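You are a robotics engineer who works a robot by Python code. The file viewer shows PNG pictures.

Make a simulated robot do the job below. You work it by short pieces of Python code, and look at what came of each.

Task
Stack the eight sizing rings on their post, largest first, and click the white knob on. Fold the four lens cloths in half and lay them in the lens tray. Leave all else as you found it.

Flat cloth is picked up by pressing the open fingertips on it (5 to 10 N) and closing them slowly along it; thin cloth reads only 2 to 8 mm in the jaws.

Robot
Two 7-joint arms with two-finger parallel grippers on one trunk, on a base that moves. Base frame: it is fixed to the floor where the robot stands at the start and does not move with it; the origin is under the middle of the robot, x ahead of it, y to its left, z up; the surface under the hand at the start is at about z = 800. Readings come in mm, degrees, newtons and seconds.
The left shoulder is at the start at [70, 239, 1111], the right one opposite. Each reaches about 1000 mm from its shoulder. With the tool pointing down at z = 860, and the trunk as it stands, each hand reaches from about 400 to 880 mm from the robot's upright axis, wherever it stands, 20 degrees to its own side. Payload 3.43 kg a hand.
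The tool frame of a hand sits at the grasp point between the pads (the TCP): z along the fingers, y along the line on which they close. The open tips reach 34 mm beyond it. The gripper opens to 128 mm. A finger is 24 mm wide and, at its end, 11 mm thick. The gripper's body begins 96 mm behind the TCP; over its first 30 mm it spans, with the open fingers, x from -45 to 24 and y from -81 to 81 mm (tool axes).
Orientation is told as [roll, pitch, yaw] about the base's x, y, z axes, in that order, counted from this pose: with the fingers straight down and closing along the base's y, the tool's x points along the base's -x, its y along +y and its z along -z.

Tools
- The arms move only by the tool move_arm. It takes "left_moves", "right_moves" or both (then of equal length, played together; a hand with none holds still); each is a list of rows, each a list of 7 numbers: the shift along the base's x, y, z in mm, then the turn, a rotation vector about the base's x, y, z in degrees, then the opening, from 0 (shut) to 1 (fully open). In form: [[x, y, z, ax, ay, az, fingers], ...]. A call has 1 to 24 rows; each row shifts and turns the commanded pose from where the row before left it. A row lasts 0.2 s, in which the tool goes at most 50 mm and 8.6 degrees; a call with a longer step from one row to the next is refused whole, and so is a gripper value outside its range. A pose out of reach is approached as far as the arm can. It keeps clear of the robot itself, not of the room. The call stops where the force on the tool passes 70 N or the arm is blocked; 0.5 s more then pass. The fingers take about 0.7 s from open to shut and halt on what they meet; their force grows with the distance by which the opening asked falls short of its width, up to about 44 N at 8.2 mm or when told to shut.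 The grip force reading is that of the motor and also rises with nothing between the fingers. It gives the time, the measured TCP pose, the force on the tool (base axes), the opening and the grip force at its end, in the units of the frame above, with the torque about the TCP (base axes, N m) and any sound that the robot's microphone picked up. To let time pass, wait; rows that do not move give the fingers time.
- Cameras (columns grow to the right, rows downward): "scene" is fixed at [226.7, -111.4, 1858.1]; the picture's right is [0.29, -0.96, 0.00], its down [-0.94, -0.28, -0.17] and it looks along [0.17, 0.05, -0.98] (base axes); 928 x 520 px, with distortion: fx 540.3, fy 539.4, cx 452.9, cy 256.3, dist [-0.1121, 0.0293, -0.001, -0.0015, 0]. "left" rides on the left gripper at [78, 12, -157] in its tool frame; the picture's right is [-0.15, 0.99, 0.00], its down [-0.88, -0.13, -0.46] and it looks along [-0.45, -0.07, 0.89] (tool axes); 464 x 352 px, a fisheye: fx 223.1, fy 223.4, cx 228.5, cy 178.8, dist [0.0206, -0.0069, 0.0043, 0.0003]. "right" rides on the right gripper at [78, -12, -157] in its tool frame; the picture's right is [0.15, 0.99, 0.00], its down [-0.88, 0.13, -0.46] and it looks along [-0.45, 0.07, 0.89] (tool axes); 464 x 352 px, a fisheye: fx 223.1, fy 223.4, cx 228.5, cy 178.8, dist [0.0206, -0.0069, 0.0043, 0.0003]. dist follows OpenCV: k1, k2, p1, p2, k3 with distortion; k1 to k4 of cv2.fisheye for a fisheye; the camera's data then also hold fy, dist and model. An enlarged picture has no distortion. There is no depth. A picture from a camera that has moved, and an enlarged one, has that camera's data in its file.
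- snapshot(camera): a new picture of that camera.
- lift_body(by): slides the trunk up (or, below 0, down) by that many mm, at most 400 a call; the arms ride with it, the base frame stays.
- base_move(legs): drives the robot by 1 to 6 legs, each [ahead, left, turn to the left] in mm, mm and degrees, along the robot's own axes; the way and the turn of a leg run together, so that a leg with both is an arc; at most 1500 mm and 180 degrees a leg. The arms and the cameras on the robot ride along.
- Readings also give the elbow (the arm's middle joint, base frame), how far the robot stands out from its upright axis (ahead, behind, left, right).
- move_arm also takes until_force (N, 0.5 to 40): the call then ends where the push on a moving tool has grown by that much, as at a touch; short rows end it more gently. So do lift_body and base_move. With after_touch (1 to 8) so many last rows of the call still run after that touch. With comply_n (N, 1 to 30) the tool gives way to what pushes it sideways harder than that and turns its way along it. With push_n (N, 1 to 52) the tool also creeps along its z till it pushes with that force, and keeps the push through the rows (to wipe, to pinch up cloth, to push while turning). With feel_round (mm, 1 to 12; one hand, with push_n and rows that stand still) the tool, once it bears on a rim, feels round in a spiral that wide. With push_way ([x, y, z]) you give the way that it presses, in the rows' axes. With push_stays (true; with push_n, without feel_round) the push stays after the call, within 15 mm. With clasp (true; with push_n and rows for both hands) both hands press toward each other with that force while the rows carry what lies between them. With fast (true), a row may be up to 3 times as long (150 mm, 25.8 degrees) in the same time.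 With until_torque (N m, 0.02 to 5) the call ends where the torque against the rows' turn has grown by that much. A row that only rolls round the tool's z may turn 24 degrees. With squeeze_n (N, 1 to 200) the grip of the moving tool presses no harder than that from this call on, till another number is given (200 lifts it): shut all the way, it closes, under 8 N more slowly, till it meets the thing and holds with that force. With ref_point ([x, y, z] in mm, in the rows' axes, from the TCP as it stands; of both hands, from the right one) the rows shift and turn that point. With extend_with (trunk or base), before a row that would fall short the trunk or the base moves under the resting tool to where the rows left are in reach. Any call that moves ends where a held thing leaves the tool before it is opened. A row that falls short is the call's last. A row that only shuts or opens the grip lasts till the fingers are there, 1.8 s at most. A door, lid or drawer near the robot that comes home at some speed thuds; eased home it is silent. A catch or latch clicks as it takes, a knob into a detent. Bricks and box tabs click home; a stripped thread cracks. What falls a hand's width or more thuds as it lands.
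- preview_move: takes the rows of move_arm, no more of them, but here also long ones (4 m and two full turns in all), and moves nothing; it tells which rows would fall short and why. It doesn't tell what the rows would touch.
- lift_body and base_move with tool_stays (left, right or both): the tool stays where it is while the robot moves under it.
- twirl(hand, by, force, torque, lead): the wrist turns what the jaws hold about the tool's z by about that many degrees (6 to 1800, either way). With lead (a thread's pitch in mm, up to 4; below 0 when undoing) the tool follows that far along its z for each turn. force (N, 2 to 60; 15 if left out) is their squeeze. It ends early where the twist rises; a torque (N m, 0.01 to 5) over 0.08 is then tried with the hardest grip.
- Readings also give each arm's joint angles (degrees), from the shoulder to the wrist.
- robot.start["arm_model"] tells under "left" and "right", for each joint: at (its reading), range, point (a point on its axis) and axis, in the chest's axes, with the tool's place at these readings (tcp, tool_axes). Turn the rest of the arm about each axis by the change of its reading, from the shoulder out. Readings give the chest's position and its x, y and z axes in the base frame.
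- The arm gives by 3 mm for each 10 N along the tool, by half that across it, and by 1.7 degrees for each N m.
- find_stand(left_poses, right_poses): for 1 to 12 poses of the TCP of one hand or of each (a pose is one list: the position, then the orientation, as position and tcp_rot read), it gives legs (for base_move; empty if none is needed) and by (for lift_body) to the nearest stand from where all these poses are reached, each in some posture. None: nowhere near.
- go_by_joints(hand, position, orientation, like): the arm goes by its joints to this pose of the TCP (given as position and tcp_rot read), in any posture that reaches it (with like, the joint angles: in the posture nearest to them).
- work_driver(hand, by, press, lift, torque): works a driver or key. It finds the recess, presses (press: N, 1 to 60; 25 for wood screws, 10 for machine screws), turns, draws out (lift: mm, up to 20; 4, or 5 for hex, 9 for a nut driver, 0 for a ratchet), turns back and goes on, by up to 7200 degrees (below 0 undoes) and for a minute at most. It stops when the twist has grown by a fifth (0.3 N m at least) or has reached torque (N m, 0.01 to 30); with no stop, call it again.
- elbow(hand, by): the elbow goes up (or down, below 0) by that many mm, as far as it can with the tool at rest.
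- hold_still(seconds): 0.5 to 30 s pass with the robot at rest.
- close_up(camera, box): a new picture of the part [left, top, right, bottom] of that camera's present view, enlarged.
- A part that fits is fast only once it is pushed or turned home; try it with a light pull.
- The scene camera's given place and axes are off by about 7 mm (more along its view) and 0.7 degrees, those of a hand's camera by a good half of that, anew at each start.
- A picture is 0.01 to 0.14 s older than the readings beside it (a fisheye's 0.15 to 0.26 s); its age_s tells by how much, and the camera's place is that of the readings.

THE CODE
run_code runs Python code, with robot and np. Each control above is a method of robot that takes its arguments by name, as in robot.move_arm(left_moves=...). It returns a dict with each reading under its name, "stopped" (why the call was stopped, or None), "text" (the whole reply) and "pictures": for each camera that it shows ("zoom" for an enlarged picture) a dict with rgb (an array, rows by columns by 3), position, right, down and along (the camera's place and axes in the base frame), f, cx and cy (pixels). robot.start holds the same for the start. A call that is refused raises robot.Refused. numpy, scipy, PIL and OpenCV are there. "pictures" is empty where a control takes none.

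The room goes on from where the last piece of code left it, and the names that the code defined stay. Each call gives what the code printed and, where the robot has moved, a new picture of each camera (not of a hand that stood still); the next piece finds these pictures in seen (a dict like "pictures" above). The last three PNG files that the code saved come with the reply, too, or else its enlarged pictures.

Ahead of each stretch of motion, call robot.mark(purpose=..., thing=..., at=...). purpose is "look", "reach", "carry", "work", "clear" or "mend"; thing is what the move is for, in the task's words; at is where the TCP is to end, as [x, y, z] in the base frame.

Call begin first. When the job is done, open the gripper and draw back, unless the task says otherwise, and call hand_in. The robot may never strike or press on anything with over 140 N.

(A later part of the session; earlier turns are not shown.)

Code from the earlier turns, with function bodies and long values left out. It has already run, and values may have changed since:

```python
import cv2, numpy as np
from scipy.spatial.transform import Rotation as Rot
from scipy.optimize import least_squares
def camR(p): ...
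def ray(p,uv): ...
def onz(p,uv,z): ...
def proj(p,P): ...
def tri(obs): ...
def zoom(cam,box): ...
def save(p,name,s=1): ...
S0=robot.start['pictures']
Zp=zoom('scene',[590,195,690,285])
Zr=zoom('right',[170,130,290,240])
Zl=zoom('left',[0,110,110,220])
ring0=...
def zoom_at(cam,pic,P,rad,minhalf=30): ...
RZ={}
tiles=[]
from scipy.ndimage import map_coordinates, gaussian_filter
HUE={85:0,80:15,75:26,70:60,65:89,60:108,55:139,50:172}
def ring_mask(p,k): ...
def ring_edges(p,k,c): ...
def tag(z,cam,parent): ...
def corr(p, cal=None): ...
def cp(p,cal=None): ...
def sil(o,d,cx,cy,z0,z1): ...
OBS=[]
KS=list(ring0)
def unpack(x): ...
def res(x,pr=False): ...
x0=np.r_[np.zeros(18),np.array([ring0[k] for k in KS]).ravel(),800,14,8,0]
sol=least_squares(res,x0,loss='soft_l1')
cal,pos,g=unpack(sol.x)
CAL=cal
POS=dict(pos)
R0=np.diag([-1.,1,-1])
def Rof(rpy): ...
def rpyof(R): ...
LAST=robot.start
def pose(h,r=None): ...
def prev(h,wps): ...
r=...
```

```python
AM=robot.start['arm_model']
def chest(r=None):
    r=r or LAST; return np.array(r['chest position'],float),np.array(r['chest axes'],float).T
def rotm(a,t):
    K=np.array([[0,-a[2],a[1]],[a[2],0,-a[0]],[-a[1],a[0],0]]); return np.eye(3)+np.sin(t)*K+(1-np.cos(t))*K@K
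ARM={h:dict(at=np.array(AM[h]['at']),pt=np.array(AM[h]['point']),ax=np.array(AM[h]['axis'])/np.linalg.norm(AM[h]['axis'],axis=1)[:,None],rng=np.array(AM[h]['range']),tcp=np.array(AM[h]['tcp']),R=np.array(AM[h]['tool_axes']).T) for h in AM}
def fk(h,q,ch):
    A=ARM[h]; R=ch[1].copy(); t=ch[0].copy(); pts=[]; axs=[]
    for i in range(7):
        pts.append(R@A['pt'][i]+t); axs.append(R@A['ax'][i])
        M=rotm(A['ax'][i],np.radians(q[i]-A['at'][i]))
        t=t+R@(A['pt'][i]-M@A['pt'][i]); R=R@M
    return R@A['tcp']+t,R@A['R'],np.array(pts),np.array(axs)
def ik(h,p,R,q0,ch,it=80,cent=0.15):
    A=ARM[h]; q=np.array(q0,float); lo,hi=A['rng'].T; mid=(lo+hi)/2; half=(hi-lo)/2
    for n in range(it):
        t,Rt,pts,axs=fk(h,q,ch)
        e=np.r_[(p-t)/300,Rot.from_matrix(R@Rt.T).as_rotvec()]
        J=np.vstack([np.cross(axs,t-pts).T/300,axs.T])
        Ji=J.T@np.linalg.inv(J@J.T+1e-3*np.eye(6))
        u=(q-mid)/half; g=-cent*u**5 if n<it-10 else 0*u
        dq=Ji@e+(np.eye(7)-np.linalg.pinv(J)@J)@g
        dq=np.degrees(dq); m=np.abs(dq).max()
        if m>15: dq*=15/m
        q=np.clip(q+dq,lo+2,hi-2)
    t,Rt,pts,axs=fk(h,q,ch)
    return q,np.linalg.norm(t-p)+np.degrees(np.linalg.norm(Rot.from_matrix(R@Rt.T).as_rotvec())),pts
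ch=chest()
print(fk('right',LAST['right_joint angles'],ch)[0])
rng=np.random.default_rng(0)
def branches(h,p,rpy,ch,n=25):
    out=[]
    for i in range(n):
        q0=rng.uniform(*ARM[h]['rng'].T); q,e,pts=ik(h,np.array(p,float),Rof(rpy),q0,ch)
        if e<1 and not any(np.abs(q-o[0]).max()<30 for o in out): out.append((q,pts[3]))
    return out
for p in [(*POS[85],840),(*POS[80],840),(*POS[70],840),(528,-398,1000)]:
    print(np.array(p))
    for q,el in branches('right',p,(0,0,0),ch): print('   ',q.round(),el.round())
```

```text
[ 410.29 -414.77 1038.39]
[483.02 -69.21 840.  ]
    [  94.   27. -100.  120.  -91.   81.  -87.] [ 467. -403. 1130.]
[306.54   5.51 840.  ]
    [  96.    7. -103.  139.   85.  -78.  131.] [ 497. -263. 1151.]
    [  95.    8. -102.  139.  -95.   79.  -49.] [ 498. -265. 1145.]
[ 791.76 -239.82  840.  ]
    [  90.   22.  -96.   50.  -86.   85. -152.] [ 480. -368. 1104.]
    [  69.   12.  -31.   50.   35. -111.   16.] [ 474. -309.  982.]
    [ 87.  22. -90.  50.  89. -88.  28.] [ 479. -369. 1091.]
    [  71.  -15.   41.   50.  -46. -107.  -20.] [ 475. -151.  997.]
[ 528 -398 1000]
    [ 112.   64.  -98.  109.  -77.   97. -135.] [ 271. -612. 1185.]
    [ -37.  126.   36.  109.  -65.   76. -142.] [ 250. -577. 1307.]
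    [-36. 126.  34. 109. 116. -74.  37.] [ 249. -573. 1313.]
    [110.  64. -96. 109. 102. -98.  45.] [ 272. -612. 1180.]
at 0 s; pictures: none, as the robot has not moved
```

```python
for lift in (0,100,150,200):
    c=(ch[0]+[0,0,lift],ch[1]); print('lift',lift)
    for k,p in list(POS.items())+[('post',(529,-398)),('knob',(672,-416))]:
        o=[]
        for z in (838,900,1000):
            q,e,pts=ik('right',np.array([*p,z]),Rof((0,0,0)),[94,27,-100,120,89,-81,93],c)
            o.append('%s e%.0f'%(q.round().astype(int),e))
        print('  ',k,*o)
allp=[[*map(float,POS[k]),838,0,0,0] for k in KS]+[[529,-398,1000,0,0,0],[529,-398,850,0,0,0],[672,-416,860,0,0,0]]
print(robot.find_stand(right_poses=allp)['text'])
for yaw in (-30,0,13,30,60): print(yaw,robot.find_stand(right_poses=[[*map(float,POS[70]),838,0,0,yaw]])['text'])
```

```text
lift 0
   85 [  93   27 -100  120   88  -82   93] e0 [101  27 -99 120  96 -82  92] e0 [112  27 -96 117 109 -85  88] e0
   80 [  95    8 -101  139   85  -79  131] e0 [106   8 -99 139  96 -74 128] e0 [119  12 -91 135 114 -74 120] e0
   75 [ 78  83 -84 139  84 -87  56] e0 [ 90  83 -85 139  94 -93  56] e0 [ 111   80  -88  135  109 -103   57] e0
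   70 [ 87  22 -89  50  88 -88  28] e0 [ 93  22 -91  50  92 -91  28] e0 [101  20 -94  45  98 -97  25] e0
   65 [ 90  52 -96 122  87 -85  70] e0 [ 99  52 -97 122  95 -87  69] e0 [112  51 -98 119 107 -92  67] e0
   60 [  93   33 -101  142   83  -83  113] e23 [103  33 -99 142  95 -80 111] e25 [117  34 -93 141 114 -81 104] e0
   55 [ 89  56 -98 142  82 -86  95] e59 [101  56 -97 142  95 -86  94] e60 [117  55 -93 142 115 -88  90] e27
   50 [ 88  46 -93  87  89 -86  40] e0 [ 96  46 -95  87  94 -89  40] e0 [107  45 -99  84 102 -95  39] e0
   post [ 86  66 -91 112  87 -86  46] e0 [ 96  66 -94 112  93 -91  46] e0 [111  64 -98 109 102 -98  45] e0
   knob [ 87  51 -91  81  89 -86  29] e0 [ 95  51 -94  81  93 -90  29] e0 [107  49 -99  78 100 -96  28] e0
lift 100
   85 [ 79  26 -99 116  75 -82  91] e0 [  88   27 -100  119   83  -82   93] e0 [101  27 -99 120  96 -82  92] e0
   80 [  76   10 -105  134   68  -88  127] e0 [  87    8 -103  138   78  -83  130] e0 [106   8 -99 139  96 -74 128] e0
   75 [ 60  80 -84 134  70 -77  57] e0 [ 71  82 -84 138  78 -83  56] e0 [ 90  83 -85 139  94 -93  56] e0
   70 [ 78  19 -85  44  81 -82  25] e0 [ 83  21 -88  48  85 -86  27] e0 [ 93  22 -91  50  92 -91  28] e0
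   65 [ 75  51 -93 118  75 -81  68] e0 [ 84  52 -95 121  82 -84  69] e0 [ 99  52 -97 122  95 -87  69] e0
   60 [  75   34 -103  140   66  -87  109] e0 [  86   33 -102  142   76  -84  112] e15 [103  33 -99 142  95 -80 111] e25
   55 [ 69  55 -97 142  63 -87  92] e23 [ 81  56 -98 142  75 -87  94] e51 [101  56 -97 142  95 -86  94] e60
   50 [ 77  45 -89  83  81 -80  39] e0 [ 84  46 -92  86  86 -84  40] e0 [ 96  46 -95  87  94 -89  40] e0
   post [ 72  64 -87 109  78 -79  46] e0 [ 81  66 -90 111  83 -84  46] e0 [ 96  66 -94 112  93 -91  46] e0
   knob [ 75  49 -87  77  83 -80  28] e0 [ 83  51 -90  80  86 -84  29] e0 [ 95  51 -94  81  93 -90  29] e0
lift 150
   85 [ 72  26 -98 113  69 -82  89] e0 [  81   27 -100  117   76  -82   92] e0 [ 94  27 -99 120  90 -82  93] e0
   80 [  68   12 -106  131   61  -90  122] e0 [  78    9 -105  135   70  -87  128] e0 [  97    8 -101  139   87  -78  131] e0
   75 [ 53  77 -84 131  63 -73  57] e0 [ 62  80 -84 135  71 -78  57] e0 [ 80  83 -85 139  86 -88  56] e0
   70 [ 73  17 -82  38  78 -79  21] e0 [ 79  20 -85  45  82 -83  25] e0 [ 88  22 -90  50  89 -88  28] e0
   65 [ 68  50 -92 115  69 -79  67] e0 [ 77  51 -94 119  76 -82  69] e0 [ 92  52 -96 122  88 -85  70] e0
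   60 [  66   34 -102  136   58  -88  105] e0 [  77   33 -103  141   68  -86  110] e0 [  95   33 -101  142   85  -82  113] e25
   55 [ 60  54 -95 141  56 -86  89] e0 [ 71  55 -97 142  65 -87  92] e30 [ 91  56 -98 142  85 -86  95] e61
   50 [ 71  43 -87  80  78 -78  38] e0 [ 78  45 -90  84  82 -81  39] e0 [ 90  46 -94  87  90 -86  40] e0
   post [ 65  62 -86 105  74 -76  45] e0 [ 73  64 -88 109  79 -80  46] e0 [ 88  66 -92 112  88 -87  46] e0
   knob [ 70  47 -85  73  80 -77  27] e0 [ 77  50 -88  78  83 -81  28] e0 [ 89  51 -92  81  90 -87  30] e0
lift 200
   85 [ 65  26 -97 108  63 -81  86] e0 [ 74  26 -99 114  70 -82  90] e0 [  88   27 -100  119   83  -82   93] e0
   80 [  59   13 -105  126   53  -91  116] e0 [  70   11 -106  132   62  -89  123] e0 [  87    8 -103  138   78  -83  130] e0
   75 [ 46  74 -83 126  58 -69  57] e0 [ 54  78 -84 132  65 -74  57] e0 [ 71  82 -84 138  78 -83  56] e0
   70 [ 70  12 -79  27  74 -75  15] e0 [ 74  17 -83  40  78 -80  22] e0 [ 83  21 -88  48  85 -86  27] e0
   65 [ 61  48 -90 110  64 -77  65] e0 [ 70  50 -92 116  70 -80  67] e0 [ 84  52 -95 121  82 -84  69] e0
   60 [  58   35 -100  131   52  -88  100] e0 [  68   34 -102  137   60  -88  106] e0 [  86   33 -102  142   76  -84  112] e15
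   55 [ 51  53 -93 135  49 -84  85] e0 [ 62  54 -95 142  58 -86  89] e0 [ 81  56 -98 142  75 -87  94] e51
   50 [ 66  41 -85  75  75 -75  36] e0 [ 72  43 -88  81  79 -78  38] e0 [ 84  46 -92  86  86 -84  40] e0
   post [ 59  60 -85 101  70 -72  44] e0 [ 66  63 -86 106  75 -77  45] e0 [ 81  66 -90 111  83 -84  46] e0
   knob [ 65  45 -83  69  77 -74  24] e0 [ 71  48 -85  74  80 -78  27] e0 [ 83  51 -90  80  86 -84  29] e0
legs: [[75.0, -75.0, 0.0]]
by: 200.0
-30 legs: [[150.0, 0.0, 0.0]]
by: 0.0
0 legs: [[150.0, 0.0, 0.0]]
by: 0.0
13 legs: [[150.0, 0.0, 0.0]]
by: 0.0
30 legs: [[150.0, 0.0, 0.0]]
by: 0.0
60 legs: [[150.0, 0.0, 0.0]]
by: 0.0
at 0 s; pictures: scene
```

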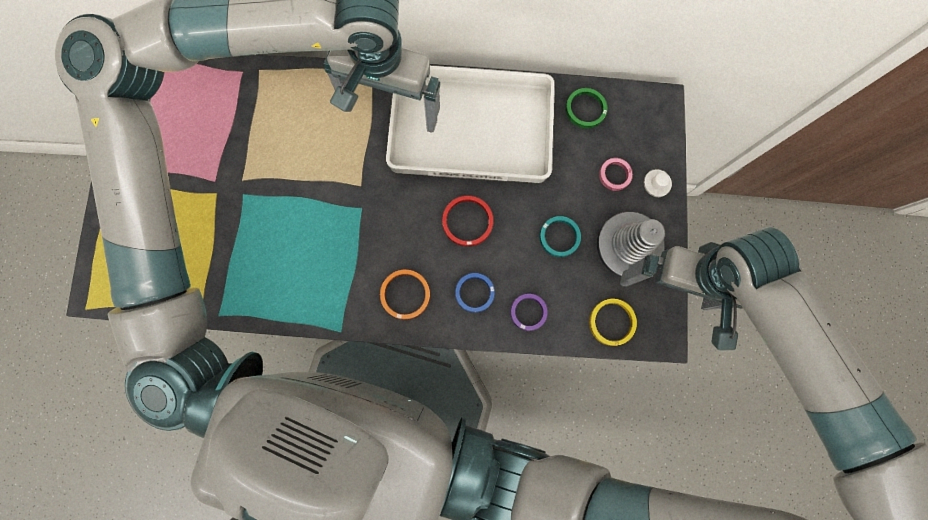

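```python
c=(ch[0]+[0,0,180],ch[1])
q0=np.array(LAST['right_joint angles'])
qt,e,_=ik('right',np.array([*POS[85],960]),Rof((0,0,0)),[94,27,-100,120,89,-81,93],c); print(qt,e)
for t in np.linspace(0,1,11):
    p,R,pts,_=fk('right',q0+(qt-q0)*t,c); print(p.round(),rpyof(R).round(),pts[3].round(),pts[5].round())
for yaw in (0,60,103,-77):
    print(yaw,prev('left',[((420,430,1000),(0,0,yaw))])['text'])
```

```text
[ 85.02  26.58 -99.74 118.02  80.36 -81.62  92.53] 1.7987488911990304e-13
[ 410. -415. 1218.] [ 0. -0.  0.] [ 130. -581. 1544.] [ 410. -415. 1454.]
[ 399. -454. 1185.] [  6.  -1. -11.] [  93. -624. 1482.] [ 392. -478. 1419.]
[ 394. -465. 1137.] [ 12.   2. -19.] [  77. -652. 1409.] [ 384. -515. 1368.]
[ 399. -449. 1086.] [ 18.   6. -24.] [  85. -667. 1334.] [ 391. -523. 1310.]
[ 413. -409. 1039.] [ 21.  10. -25.] [ 116. -666. 1265.] [ 412. -502. 1255.]
[ 431. -350. 1003.] [ 23.  14. -23.] [ 166. -651. 1210.] [ 442. -455. 1213.]
[ 448. -281.  979.] [ 23.  15. -19.] [ 229. -622. 1175.] [ 472. -387. 1188.]
[ 460. -211.  967.] [ 21.  15. -14.] [ 298. -580. 1161.] [ 496. -306. 1180.]
[ 468. -149.  961.] [16. 12. -9.] [ 365. -528. 1172.] [ 505. -221. 1183.]
[ 473. -100.  959.] [ 9.  7. -5.] [ 423. -468. 1203.] [ 500. -139. 1190.]
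[483. -69. 960.] [ 0.  0. -0.] [ 466. -402. 1251.] [ 483.  -69. 1196.]
0 every row is in reach
60 every row is in reach
103 every row is in reach
-77 left hand would fall short: row 1 (row 1: joint 6, 7 at its end (1 is at the shoulder); short by 94.0 mm and 20.0 degrees; another posture of the arm reaches the last pose; with extend_with the robot looks for a place from which the rows are in reach)
at 0 s; pictures: scene
```

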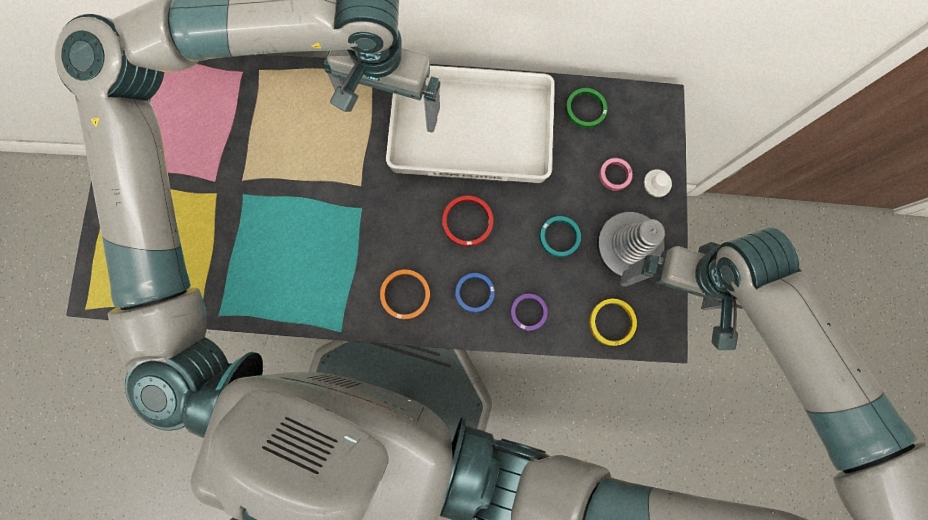

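```python
GRIP={'left':1.0,'right':1.0}
LOG=[]
def upd(r,show=True,hs=('left','right')):
    global LAST
    LAST=r; LOG.append(r)
    for cam,p in r.get('pictures',{}).items():
        if cam in CAL: tag(p,cam,p)
    if show:
        print('t',r['time'],'stopped:',r['stopped'])
        for h in hs: print(' ',h,r[h+'_position'],r[h+'_tcp_rot'],'F',r[h+'_force'],'T',r[h+'_wrist_torque'],'w',r[h+'_gripper_width'],'gf',r[h+'_gripper_force'],'q',np.round(r[h+'_joint angles']).astype(int))
        for k in r:
            if k not in robot.start and k!='pictures': print('  ',k,':',r[k])
    return r
def curve(P,blend):
    P=[np.array(p,float) for p in P]; out=[P[0]]
    for i in range(1,len(P)-1):
        a,b,c=P[i-1],P[i],P[i+1]; la=np.linalg.norm(b-a); lc=np.linalg.norm(c-b)
        bl=blend[i-1] if hasattr(blend,'__len__') else blend
        ra=min(bl,la*(0.5 if i>1 else 1)); rc=min(bl,lc*(0.5 if i<len(P)-2 else 1))
        s=b+(a-b)/max(la,1e-6)*ra; e=b+(c-b)/max(lc,1e-6)*rc
        for t in np.linspace(0,1,16): out.append((1-t)**2*s+2*t*(1-t)*b+t*t*e)
    out.append(P[-1]); out=np.array(out)
    return out,np.r_[0,np.cumsum(np.linalg.norm(np.diff(out,axis=0),axis=1))]
def ease(n,e0=True,e1=True):
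    w=np.ones(n)
    if n>=4:
        if e0: w[0]=0.55
        if e1: w[-1]=0.4; w[-2]=min(w[-2],0.8)
    return np.r_[0,np.cumsum(w)]/w.sum()
def plan(h,wps,rpy=None,grip=None,step=45,blend=60,n=None,rspan=(0,1),gspan=(0,1),start=None):
    p0,Ra=start or pose(h); Rb=Ra if rpy is None else (Rof(rpy) if np.ndim(rpy)==1 else rpy)
    C,s=curve([p0]+list(wps),blend); rv=np.degrees(Rot.from_matrix(Rb@Ra.T).as_rotvec())
    g0=GRIP[h]; g1=g0 if grip is None else grip
    for m in ([n] if n else range(1,49)):
        u=ease(m); P=np.c_[[np.interp(u*s[-1],s,C[:,i]) for i in range(3)]].T
        fr=np.clip((u-rspan[0])/(rspan[1]-rspan[0]),0,1); fg=np.clip((u-gspan[0])/(gspan[1]-gspan[0]),0,1)
        d=np.diff(P,axis=0); dr=np.diff(fr)[:,None]*rv
        if np.linalg.norm(d,axis=1).max()<=step and np.linalg.norm(dr,axis=1).max()<=8.3: break
    return [[float(v) for v in (*d[i],*dr[i],g0+(g1-g0)*fg[i+1])] for i in range(len(d))]
def run(h,rows,show=True,check=True,**kw):
    if check:
        t=robot.preview_move(**{h+'_moves':rows})['text']
        if 'every row is in reach' not in t: raise RuntimeError(t)
    r=robot.move_arm(**{h+'_moves':rows},**kw); GRIP[h]=rows[-1][6]; return upd(r,show,(h,))
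def mark(purpose,thing,at): robot.mark(purpose=purpose,thing=thing,at=[float(round(v,1)) for v in at])
def snap(cam):
    p=robot.snapshot(camera=cam)['pictures'][cam]; return tag(p,cam,p)
mark('reach','largest sizing ring (85)',[414,-416,1217])
upd(robot.lift_body(by=180))
mark('clear','room for the right hand at the sizing rings',[420,430,1130])
rows=plan('left',[(420,430,1130)],(0,0,60)); print(len(rows))
run('left',rows)
```

```text
t 2.9 stopped: None
  left [560.4, 93.0, 1249.2] [0.1, 0.2, 0.1] F [0.0, -0.7, 0.1] T [0.12, 0.01, 0.0] w 127.9 gf 0.0 q [ 112   27  -90  100  -69   96 -106]
  right [414.3, -416.2, 1215.6] [0.1, 0.2, 0.1] F [0.0, -0.1, -0.4] T [0.01, -0.01, -0.01] w 127.9 gf 0.1 q [ -6 126  10 126 122 -72  36]
10
t 6.0 stopped: None
  left [419.5, 431.4, 1132.3] [0.2, -0.2, 59.9] F [-0.1, -0.2, 0.1] T [0.04, -0.01, 0.01] w 127.9 gf 0.1 q [110  80 -98 128 -80  97 -72]
   left joints allow a turn about the tool's z of : [100.0, -240.0]
at 6 s; pictures: scene, right, left
```

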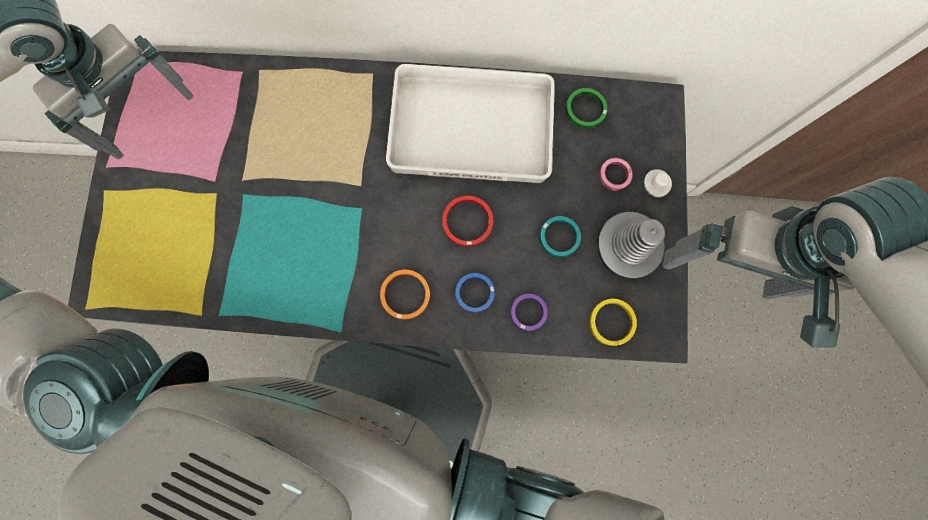

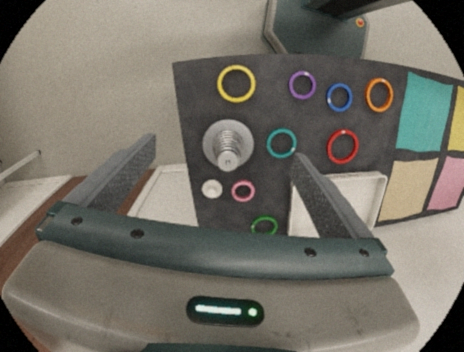

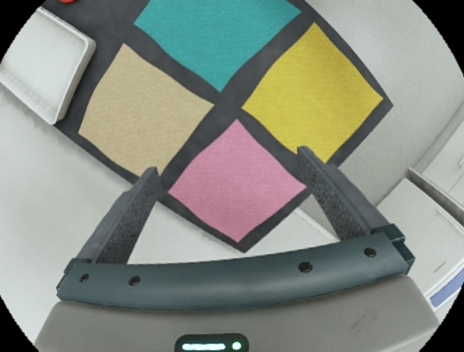

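```python
def zat(cam,pic,P,rad,minhalf=30):
    z=zoom_at(cam,pic,P,rad,minhalf)
    return None if z is None else tag(z,cam,pic)
S1={c:snap(c) for c in CAL}
def ring_edges2(p,k,c):
    e=ring_edges(p,k,c)
    if e is None: return None
    f=cv2.GaussianBlur(p['rgb'].astype(np.float32),(0,0),0.8); chroma=f.max(2)-f.min(2); out=[]
    for pts,sg in zip(e,(1,-1)):
        t=np.roll(pts,-2,0)-np.roll(pts,2,0); nrm=np.c_[t[:,1],-t[:,0]]; nrm/=np.linalg.norm(nrm,axis=1)[:,None]+1e-9
        nrm*=(np.sign(((pts-pts.mean(0))*nrm).sum(1))*sg)[:,None]
        s=np.arange(-7,7.01,0.25); q=[]
        for a,n in zip(pts,nrm):
            v=map_coordinates(chroma,[a[1]+s*n[1],a[0]+s*n[0]],order=1,mode='nearest')
            bg=np.median(v[s>4]); fg=np.median(v[(s<-2.5)&(s>-5)])
            if fg-bg<15 or bg>25: continue
            th=(fg+bg)/2; i=np.where(v>th)[0]
            if len(i)==0 or i[-1]>=len(s)-1: continue
            i=i[-1]; q.append(a+n*(s[i]+0.25*(v[i]-th)/(v[i]-v[i+1])))
        if len(q)<25: return None
        out.append(np.array(q))
    return out
OBS=[]
def addobs(k,z):
    if z is None: return
    e=ring_edges2(z,k,(*POS[k],810))
    if e is None: print('none',k,z['cam']); return
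    OBS.append((k,z,ray(z,e[0]),ray(z,e[1])))
for (k,cam),z in RZ.items():
    if (k,cam) not in [(70,'right'),(65,'right'),(50,'right'),(70,'left'),(75,'left')]: addobs(k,z)
for k in (85,80,75,65,60,55,50): addobs(k,zat('right',S1['right'],(*POS[k],810),k/2+25))
PZ=[tag(Zp,'scene',S0['scene']),tag(Zr,'right',S0['right']),tag(Zl,'left',S0['left'])]
Ps=zat('scene',S1['scene'],(529,-398,860),85); Pr1=zat('right',S1['right'],(529,-398,860),90)
ZC=tag(zoom('scene',[70,45,390,345]),'scene',S1['scene']); ZT=tag(zoom('scene',[375,55,565,195]),'scene',S1['scene'])
ZCl=tag(zoom('left',[70,0,400,260]),'left',S1['left'])
sol=least_squares(res,sol.x,loss='soft_l1'); res(sol.x,True)
cal,pos,g=unpack(sol.x); print(cal,pos,g)
save(Ps,'a.png');save(Pr1,'b.png');save(ZT,'c.png')
```

```text
none 50 left
85 scene 0.02 0.08 -0.02 0.09
85 right 0.07 0.08 -0.08 0.14
85 left 0.03 0.11 -0.01 0.10
80 scene 0.05 0.07 -0.08 0.07
80 right 0.20 0.14 -0.11 0.14
75 scene 0.06 0.09 -0.11 0.08
75 right 0.23 0.06 -0.05 0.09
70 scene -0.38 1.06 0.16 0.55
65 scene -0.05 0.16 0.13 0.35
65 left -0.08 0.15 0.06 0.21
60 scene -0.04 0.09 0.06 0.16
60 right -0.10 0.18 0.05 0.20
60 left -0.08 0.19 0.04 0.17
55 scene -0.10 0.20 0.19 0.41
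55 right -0.14 0.30 0.22 0.60
55 left -0.22 0.25 0.22 0.28
50 scene 0.08 0.09 -0.08 0.06
85 right -0.00 0.18 -0.14 0.20
80 right 0.23 0.14 -0.18 0.12
75 right 0.24 0.08 -0.25 0.09
65 right -0.18 0.31 0.10 0.34
60 right -0.10 0.23 0.13 0.25
55 right -0.14 0.29 0.35 0.58
50 right 0.12 0.10 -0.19 0.09
{'scene': array([ 0.17,  0.39, -0.17, -2.25,  2.  , -2.79]), 'left': array([ 0.39,  0.21,  0.04, -2.06, -2.27,  1.34]), 'right': array([-0.37, -0.23,  0.27,  0.61,  8.66,  0.19])} {85: array([482.96, -70.49]), 80: array([306.06,   4.42]), 75: array([ 370.76, -401.3 ]), 70: array([ 792.6 , -241.32]), 65: array([ 506.11, -256.8 ]), 60: array([ 348.76, -124.79]), 55: array([ 342.49, -236.48]), 50: array([ 667.57, -334.99])} [802.83  14.02   8.    -0.08]
at 6 s; pictures: a.png, b.png, c.png
```

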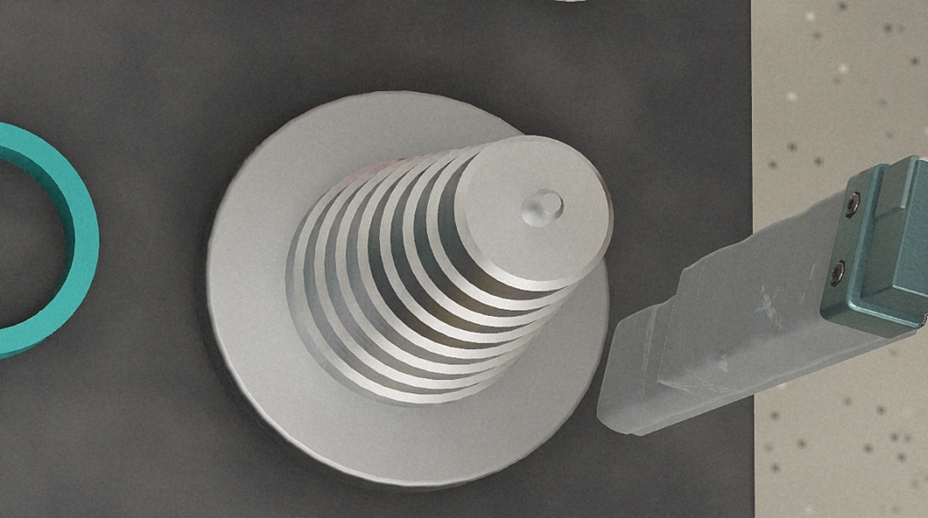

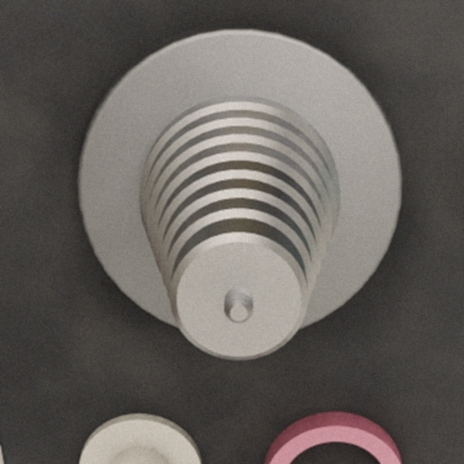

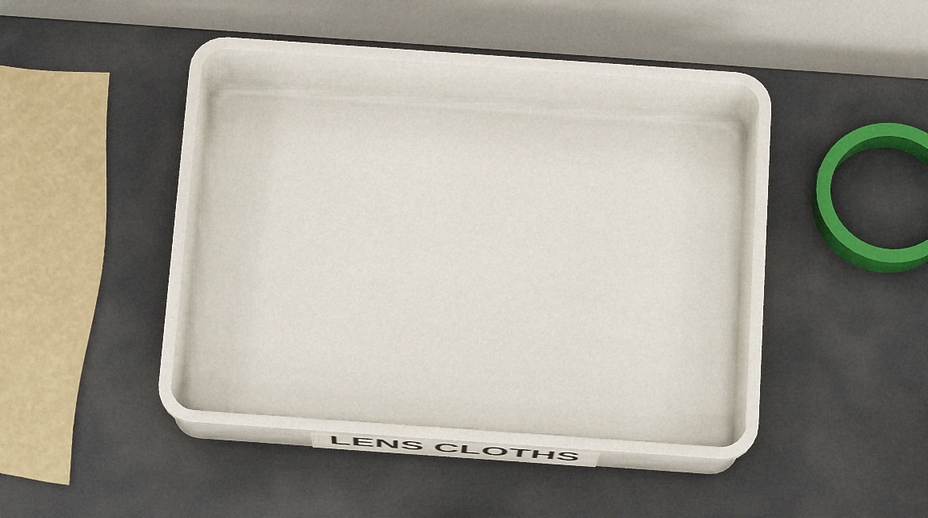

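```python
CAL=cal; POS=dict(pos)
tgt=[float(POS[85][0]),float(POS[85][1]),1030.]
qt,e,_=ik('right',np.array(tgt),Rof((0,0,0)),[94,27,-100,120,89,-81,93],chest()); print(qt,e)
mark('reach','sizing ring 85',tgt)
upd(robot.go_by_joints(hand='right',position=tgt,orientation=[0,0,0],like=[float(v) for v in qt]))
S2={c:snap(c) for c in ('scene','right')}
for k in (85,80,75,65,60,55): addobs(k,zat('right',S2['right'],(*POS[k],810),k/2+25))
Pr2=zat('right',S2['right'],(529,-398,870),100)
sol=least_squares(res,sol.x,loss='soft_l1'); res(sol.x,True)
cal,pos,g=unpack(sol.x); print(cal,pos,g)
save(Pr2,'a.png',2)
```

```text
[ 94.22  27.1  -99.41 119.84  89.6  -81.58  92.47] 2.6974527977043444e-13
Traceback (most recent call last):
  File "code13", line 6, in <module>
    upd(robot.go_by_joints(hand='right',position=tgt,orientation=[0,0,0],like=[float(v) for v in qt]))
        ~~~~~~~~~~~~~~~~~~^^^^^^^^^^^^^^^^^^^^^^^^^^^^^^^^^^^^^^^^^^^^^^^^^^^^^^^^^^^^^^^^^^^^^^^^^^^
Refused: it found no way there; nothing moved
at 6 s; pictures: scene
```

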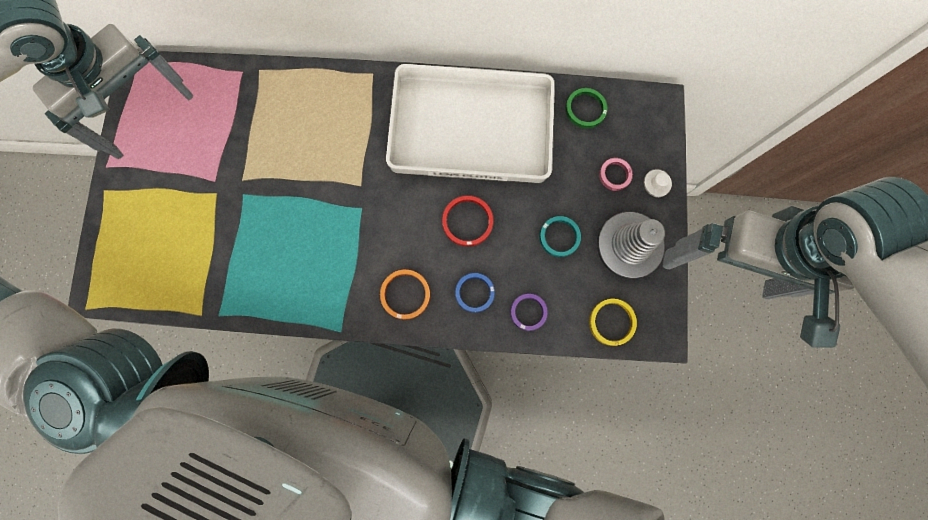

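```python
q0=np.array(LAST['right_joint angles']); c=chest()
for tg in [(483,-70,1030),(483,-70,960),(483,-70,900),(470,-200,1000),(450,-300,1050)]:
    qt,e,_=ik('right',np.array(tg,float),Rof((0,0,0)),[94,27,-100,120,89,-81,93],c)
    P=np.array([fk('right',q0+(qt-q0)*t,c)[0] for t in np.linspace(0,1,21)])
    d=(P[-1]-P[0]); d/=np.linalg.norm(d)
    print(tg,qt.round(),'dev',np.linalg.norm(np.cross(P-P[0],d),axis=1).max().round(),'minz',P[:,2].min().round())
    print('   ',prev('right',[(tg,(0,0,0))])['text'])
print(prev('right',[((483,-70,960),(0,0,0)),((483,-70,840),(0,0,0))])['text'])
```

```text
(483, -70, 1030) [ 94.  27. -99. 120.  90. -82.  92.] dev 123.0 minz 1024.0
    right hand would fall short: row 1 (row 1: joint 1, 2 at its end (1 is at the shoulder); short by 79.0 mm and 0.0 degrees; another posture of the arm reaches the last pose; with extend_with the robot looks for a place from which the rows are in reach)
(483, -70, 960) [  85.   27. -100.  118.   80.  -82.   92.] dev 142.0 minz 959.0
    right hand would fall short: row 1 (row 1: joint 1, 2 at its end (1 is at the shoulder); short by 110.0 mm and 0.0 degrees; another posture of the arm reaches the last pose; with extend_with the robot looks for a place from which the rows are in reach)
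(483, -70, 900) [ 77.  27. -99. 115.  73. -82.  90.] dev 158.0 minz 900.0
    right hand would fall short: row 1 (row 1: joint 1, 2 at its end (1 is at the shoulder); short by 143.0 mm and 0.0 degrees; another posture of the arm reaches the last pose; with extend_with the robot looks for a place from which the rows are in reach)
(470, -200, 1000) [ 88.  46. -98. 127.  84. -84.  81.] dev 124.0 minz 996.0
    every row is in reach
(450, -300, 1050) [ 93.  62. -95. 131.  90. -87.  69.] dev 112.0 minz 1042.0
    every row is in reach
right hand would fall short: row 1, 2 (row 1: joint 1, 2 at its end (1 is at the shoulder); short by 110.0 mm and 0.0 degrees; another posture of the arm reaches the last pose; with extend_with the robot looks for a place from which the rows are in reach)
at 6 s; pictures: scene
```

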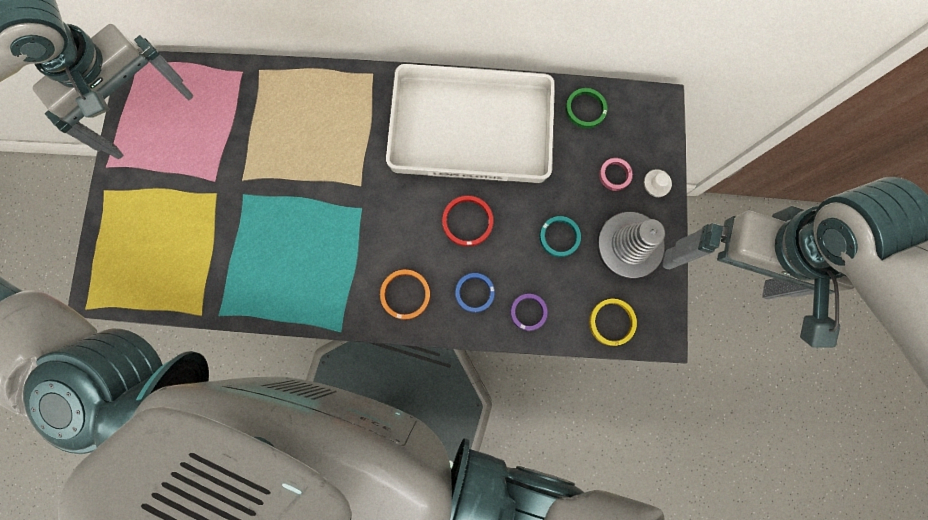

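```python
done=False
for tg in [(483,-70,1000),(483,-100,1030),(483,-140,1040),(480,-200,1050),(470,-260,1080),(470,-320,1120)]:
    qt,e,_=ik('right',np.array(tg,float),Rof((0,0,0)),[94,27,-100,120,89,-81,93],chest())
    mark('reach','sizing ring 85',tg)
    try:
        upd(robot.go_by_joints(hand='right',position=[float(v) for v in tg],orientation=[0,0,0],like=[float(round(v,1)) for v in qt])); done=True; break
    except robot.Refused as ex: print(tg,qt.round(),ex)
```

```text
(483, -70, 1000) [  90.   27. -100.  119.   86.  -82.   93.] it found no way there; nothing moved
t 12.1 stopped: None
  left [419.2, 432.2, 1132.3] [0.1, -0.2, 59.9] F [0.6, 0.0, -0.2] T [-0.01, 0.11, 0.01] w 127.9 gf 0.0 q [110  80 -98 128 -80  98 -72]
  right [482.6, -99.9, 1029.5] [0.1, -0.1, 0.0] F [0.1, 0.0, -0.1] T [0.02, -0.04, 0.0] w 127.9 gf 0.0 q [ 92  32 -97 123  88 -84  91]
at 12 s; pictures: scene, right
```

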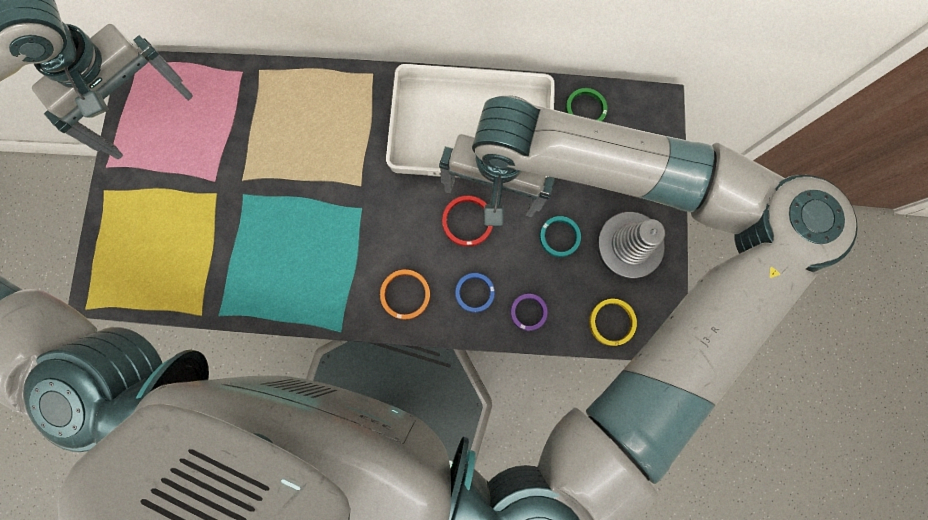

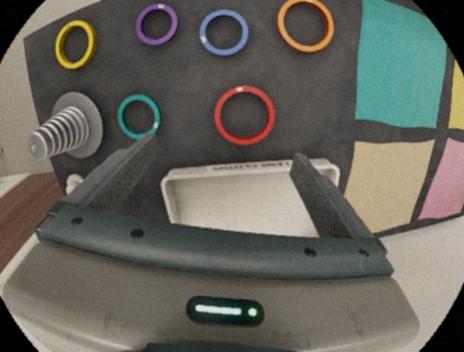

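```python
S2={c:snap(c) for c in ('scene','right')}
for k in (85,80,75,60,55): addobs(k,zat('right',S2['right'],(*POS[k],810),k/2+25))
Pr2=zat('right',S2['right'],(529,-398,870),120)
sol=least_squares(res,sol.x,loss='soft_l1')
cal,pos,g=unpack(sol.x); print(cal,pos,g); print(np.sqrt(np.diag(np.linalg.inv(sol.jac.T@sol.jac))))
CAL=cal; POS=dict(pos)
save(Pr2,'a.png',2)
Zf=tag(zoom('right',[120,110,340,210]),'right',S2['right']); save(Zf,'b.png',2)
for k in KS:
    print(k,prev('right',[((530,-398,1020),(0,0,0)),((*((POS[k]+[530,-398])/2),1000),(0,0,0)),((*POS[k],890),(0,0,0)),((*POS[k],838),(0,0,0))])['text'])
```

```text
{'scene': array([ 0.23,  0.4 , -0.16, -1.86,  2.76, -0.95]), 'left': array([ 0.38,  0.22,  0.06, -3.24, -2.03,  1.35]), 'right': array([-0.36, -0.28,  0.28,  1.28,  9.06,  0.39])} {85: array([483.02, -71.13]), 80: array([306.58,   3.61]), 75: array([ 370.99, -401.01]), 70: array([ 792.  , -241.61]), 65: array([ 506.09, -256.93]), 60: array([ 349.13, -125.22]), 55: array([ 342.85, -236.64]), 50: array([ 667.21, -335.  ])} [803.81  14.     7.89  -0.17]
[0.1  0.11 0.03 2.7  3.24 2.02 0.09 0.09 0.06 2.48 2.94 1.9  0.02 0.01 0.02 2.3  3.06 1.86 2.84 2.36 2.85 2.36 2.85 2.36 2.91 2.38 2.85 2.36 2.85 2.35 2.85
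 2.36 2.86 2.37 2.13 0.14 0.03 0.04]
85 every row is in reach
80 every row is in reach
75 every row is in reach
70 every row is in reach
65 every row is in reach
60 every row is in reach
55 every row is in reach
50 every row is in reach
at 12 s; pictures: scene, a.png, b.png
```

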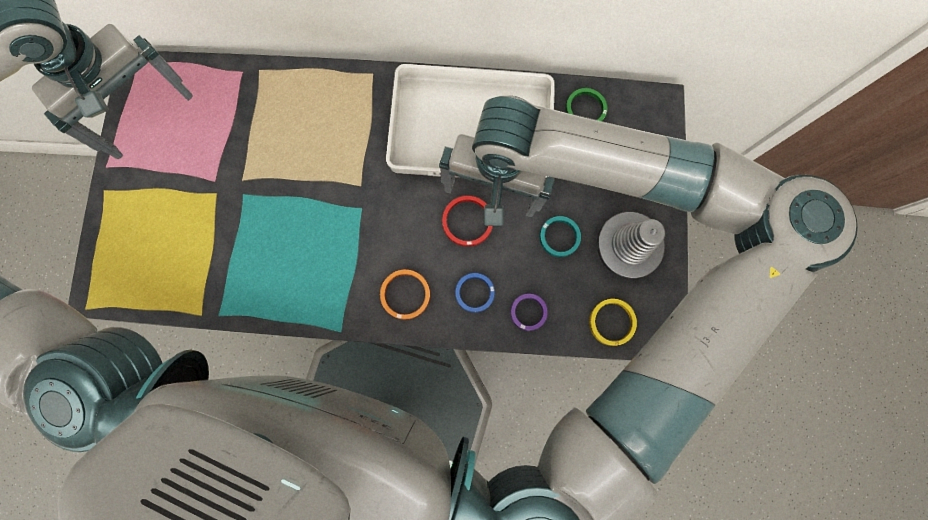

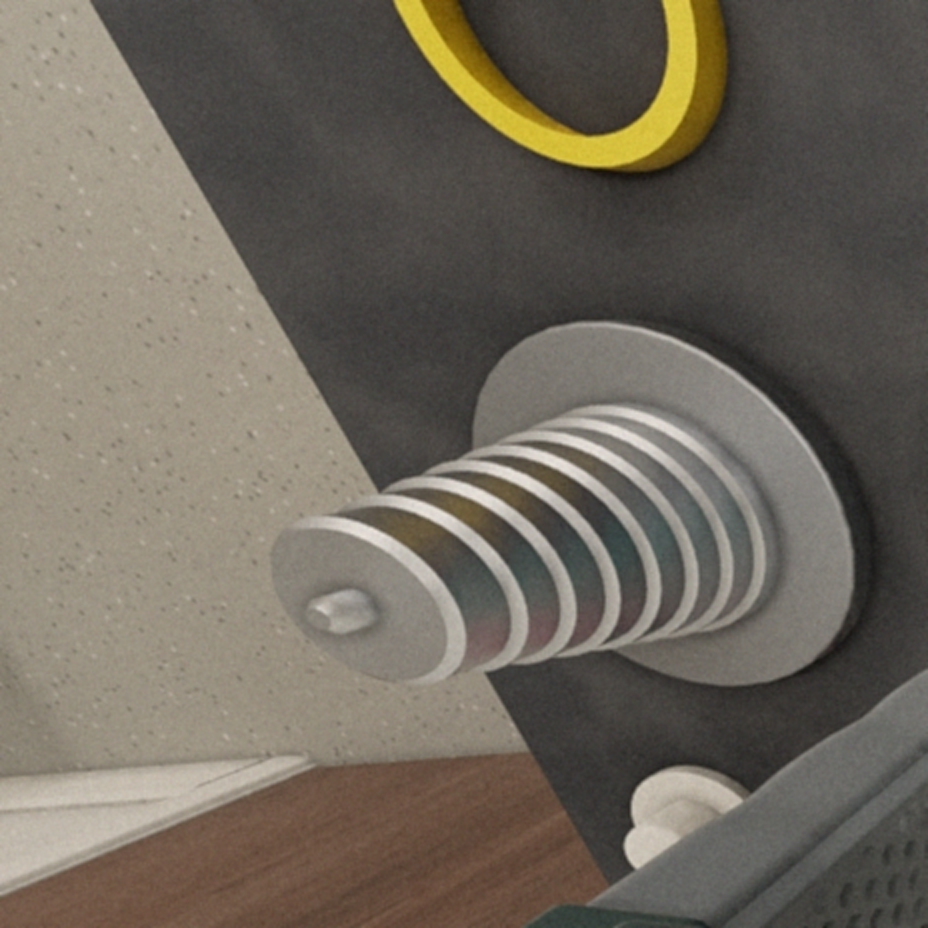

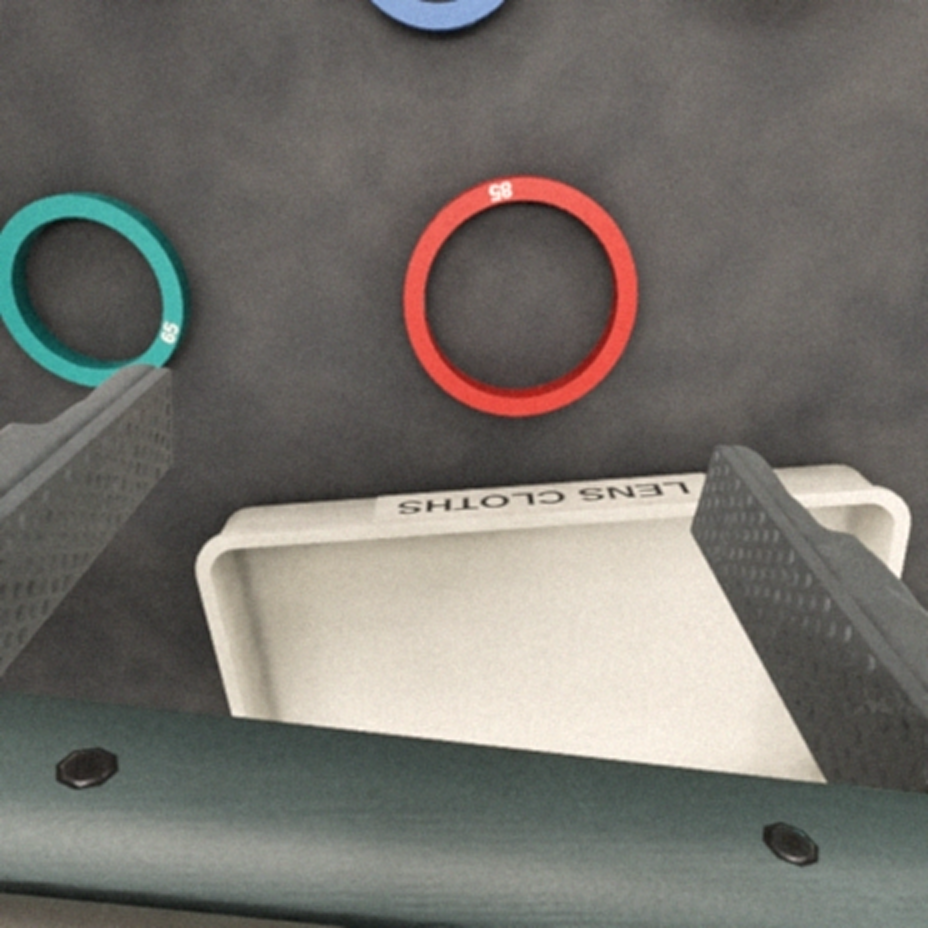

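```python
def intool(p,uv,zt,h='right',r=None):
    t,R=pose(h,r); q=cp(p); o=R.T@(q['position']-t); d=ray(q,uv)@R
    return o+d*((zt-o[2])/d[:,2])[:,None]
print(intool(Zf,(np.array([(171,372),(171,464),(714,449),(692,530)])+.5)/2-.5,34))
print('pin top',tri([(cp(Ps),(551,206)),(cp(PZ[1]),(226,339)),(cp(PZ[2]),(21,250)),(cp(Pr1),(238,312)),(cp(Pr2),(159,306.5))]))
print('top',tri([(cp(Ps),(536,210)),(cp(PZ[1]),(226,324)),(cp(Pr1),(239,301)),(cp(Pr2),(179,303))]))
def circ(c,r,z,n=120):
    th=np.linspace(0,2*np.pi,n,endpoint=False); return np.c_[c[0]+r*np.cos(th),c[1]+r*np.sin(th),np.full(n,z)]
def overlay(p,curves,s=2,col=(255,0,0)):
    im=cv2.resize(p['rgb'],None,fx=s,fy=s,interpolation=cv2.INTER_CUBIC); q=cp(p)
    for C in curves:
        for u in np.atleast_2d(proj(q,C)):
            if np.abs(u).max()<1e4: cv2.circle(im,tuple(np.round((u+.5)*s-.5).astype(int)),1,col,-1)
    return im
def edgefit(p,C,c3,sign,w=5,thr=3):
    # nearest strong brightness step along the picture's outward normal
    q=cp(p); g=cv2.GaussianBlur(p['rgb'].astype(np.float32).mean(2),(0,0),1.0)
    uv=proj(q,C); t=np.roll(uv,-1,0)-np.roll(uv,1,0); n=np.c_[t[:,1],-t[:,0]]; n/=np.linalg.norm(n,axis=1)[:,None]
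    n*=np.sign(((uv-proj(q,c3))*n).sum(1))[:,None]; s=np.arange(-w,w+.01,.25); out=[]
    for i,(a,b) in enumerate(zip(uv,n)):
        if not(3<a[0]<g.shape[1]-4 and 3<a[1]<g.shape[0]-4): continue
        v=np.gradient(map_coordinates(g,[a[1]+s*b[1],a[0]+s*b[0]],order=3,mode='nearest',prefilter=False),s)*sign
        j=v.argmax()
        if v[j]>thr and 0<j<len(s)-1: out.append(a+b*s[j])
    return np.array(out)
PV=[Ps,PZ[1],PZ[2],Pr1,Pr2]
def fitcircle(views,x,sign,ws=(10,5,3),thr=3,fix=None):
    x=np.array(x,float)
    for w in ws:
        E=[(cp(p),edgefit(p,circ(x[:2],x[3],x[2]),x[:3],sign,w,thr)) for p in views]
        E=[(q,e) for q,e in E if len(e)>5]
        def f(y):
            o=np.concatenate([np.linalg.norm(onz(q,e,y[2])[:,:2]-y[:2],axis=1)-y[3] for q,e in E])
            if fix: o=np.r_[o,[(y[i]-v)*100 for i,v in fix.items()]]
            return o
        s=least_squares(f,x,loss='cauchy',f_scale=0.3); x=s.x
    return x,np.median(np.abs(s.fun)),len(s.fun)
B=fitcircle(PV,[530,-400,820,67],-1,thr=6); print('base',B)
```

```text
[[  6.6  -67.99  34.  ]
 [-16.96 -68.33  34.  ]
 [  6.03  64.01  34.  ]
 [-16.35  64.64  34.  ]]
pin top (array([ 529.71, -398.74,  943.42]), [np.float64(0.534636698410214), np.float64(0.42065433886748044), np.float64(1.343530160408253), np.float64(1.4132063963831147), np.float64(0.3028970318989296)])
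top (array([ 530.55, -398.45,  933.66]), [np.float64(0.16228610430481077), np.float64(0.8148303247616568), np.float64(0.7062066943206968), np.float64(0.28923322652270694)])
base (array([ 530.88, -398.64,  818.65,   67.46]), np.float64(0.13588199022099445), 515)
at 12 s; pictures: none, as the robot has not moved
```

```python
pc=B[0][:2]; zb=B[0][2]
# for every step: the lower edge of the bright chamfer on the side facing the camera
def sidefit(views,x,sign,ws=(4,3,2)):
    x=np.array(x,float)
    for w in ws:
        E=[]
        for p in views:
            q=cp(p); a=np.arctan2(*(q['position'][:2]-pc)[::-1]); th=a+np.linspace(-1.25,1.25,60)
            C=np.c_[pc[0]+x[1]*np.cos(th),pc[1]+x[1]*np.sin(th),np.full(60,x[0])]
            e=edgefit(p,C,[*pc,x[0]],sign,w,3)
            if len(e)>5: E.append((q,e[1:-1]))
        s=least_squares(lambda y:np.concatenate([np.linalg.norm(onz(q,e,y[0])[:,:2]-pc,axis=1)-y[1] for q,e in E]),x,loss='cauchy',f_scale=0.2); x=s.x
    return x,np.median(np.abs(s.fun)).round(2),len(s.fun)
for i in range(8):
    x,m,n=sidefit([Ps,PZ[1],Pr1,Pr2],[zb+14.4*(i+1)-2,(85-5*i)/2-.4],-1); print(85-5*i,x[0]-zb,2*x[1],m,n)
im=overlay(Pr2,[circ(pc,67.46,zb),circ(pc,22.5,933.7),[[*pc,z] for z in (933.7,940,945,950)]]+[circ(pc,(85-5*i)/2-.4,zb+14.4*(i+1)-2,40) for i in range(8)]); save(im,'a.png')
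```

```text
85 10.281848903525884 82.60879421284459 0.1 186
80 24.42164666060296 77.64396593379031 0.1 221
75 38.53397411046535 72.68752208635654 0.1 228
70 52.575861858118856 67.67960248431842 0.1 227
65 66.61655408378817 62.67255594147615 0.1 228
60 80.71690425327358 57.70462694620869 0.09 228
55 94.80121568936136 52.71918481933668 0.09 229
50 111.91974832046662 47.743585576054116 0.1 229
at 12 s; pictures: a.png
```

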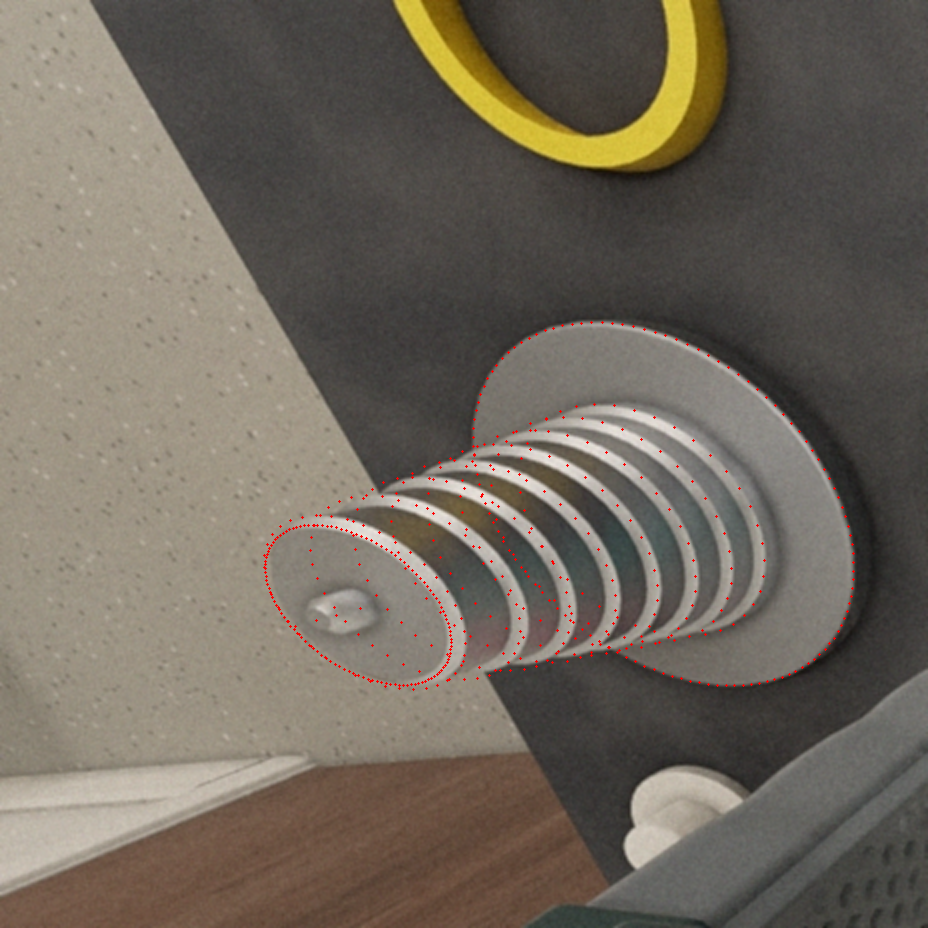

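```python
POST=pc.copy()
tg=(POS[85][0]-3.5,POS[85][1]+1.5,852)
mark('reach','sizing ring 85',tg)
run('right',plan('right',[(tg[0],tg[1],920),tg],(0,0,0),grip=0.95,blend=60))
def seering(k,P,name='a.png'):
    p=snap('right'); z=zat('right',p,P,k/2+28); save(z,name,2); return z
z=seering(85,(*POS[85],810)); addobs(85,z)
S3=snap('right')
Pr3=zat('right',S3,(529,-398,870),120)
sol=least_squares(res,sol.x,loss='soft_l1')
cal,pos,g=unpack(sol.x); print(cal,pos,g)
```

```text
t 14.0 stopped: None
  right [479.3, -70.1, 852.3] [-0.2, 0.2, 0.0] F [0.2, 0.4, 0.6] T [-0.06, 0.02, 0.03] w 121.9 gf 0.0 q [  77   25 -107  113   70  -75   92]
   right joints allow a turn about the tool's z of : [100.0, -270.0]
none 85 right
{'scene': array([ 0.23,  0.4 , -0.16, -1.85,  2.76, -0.95]), 'left': array([ 0.38,  0.22,  0.06, -3.24, -2.03,  1.35]), 'right': array([-0.36, -0.28,  0.28,  1.28,  9.06,  0.39])} {85: array([483.02, -71.13]), 80: array([306.58,   3.61]), 75: array([ 370.99, -401.01]), 70: array([ 792.  , -241.61]), 65: array([ 506.09, -256.93]), 60: array([ 349.13, -125.22]), 55: array([ 342.85, -236.64]), 50: array([ 667.21, -335.  ])} [803.81  14.     7.89  -0.17]
at 14 s; pictures: scene, right, a.png
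```

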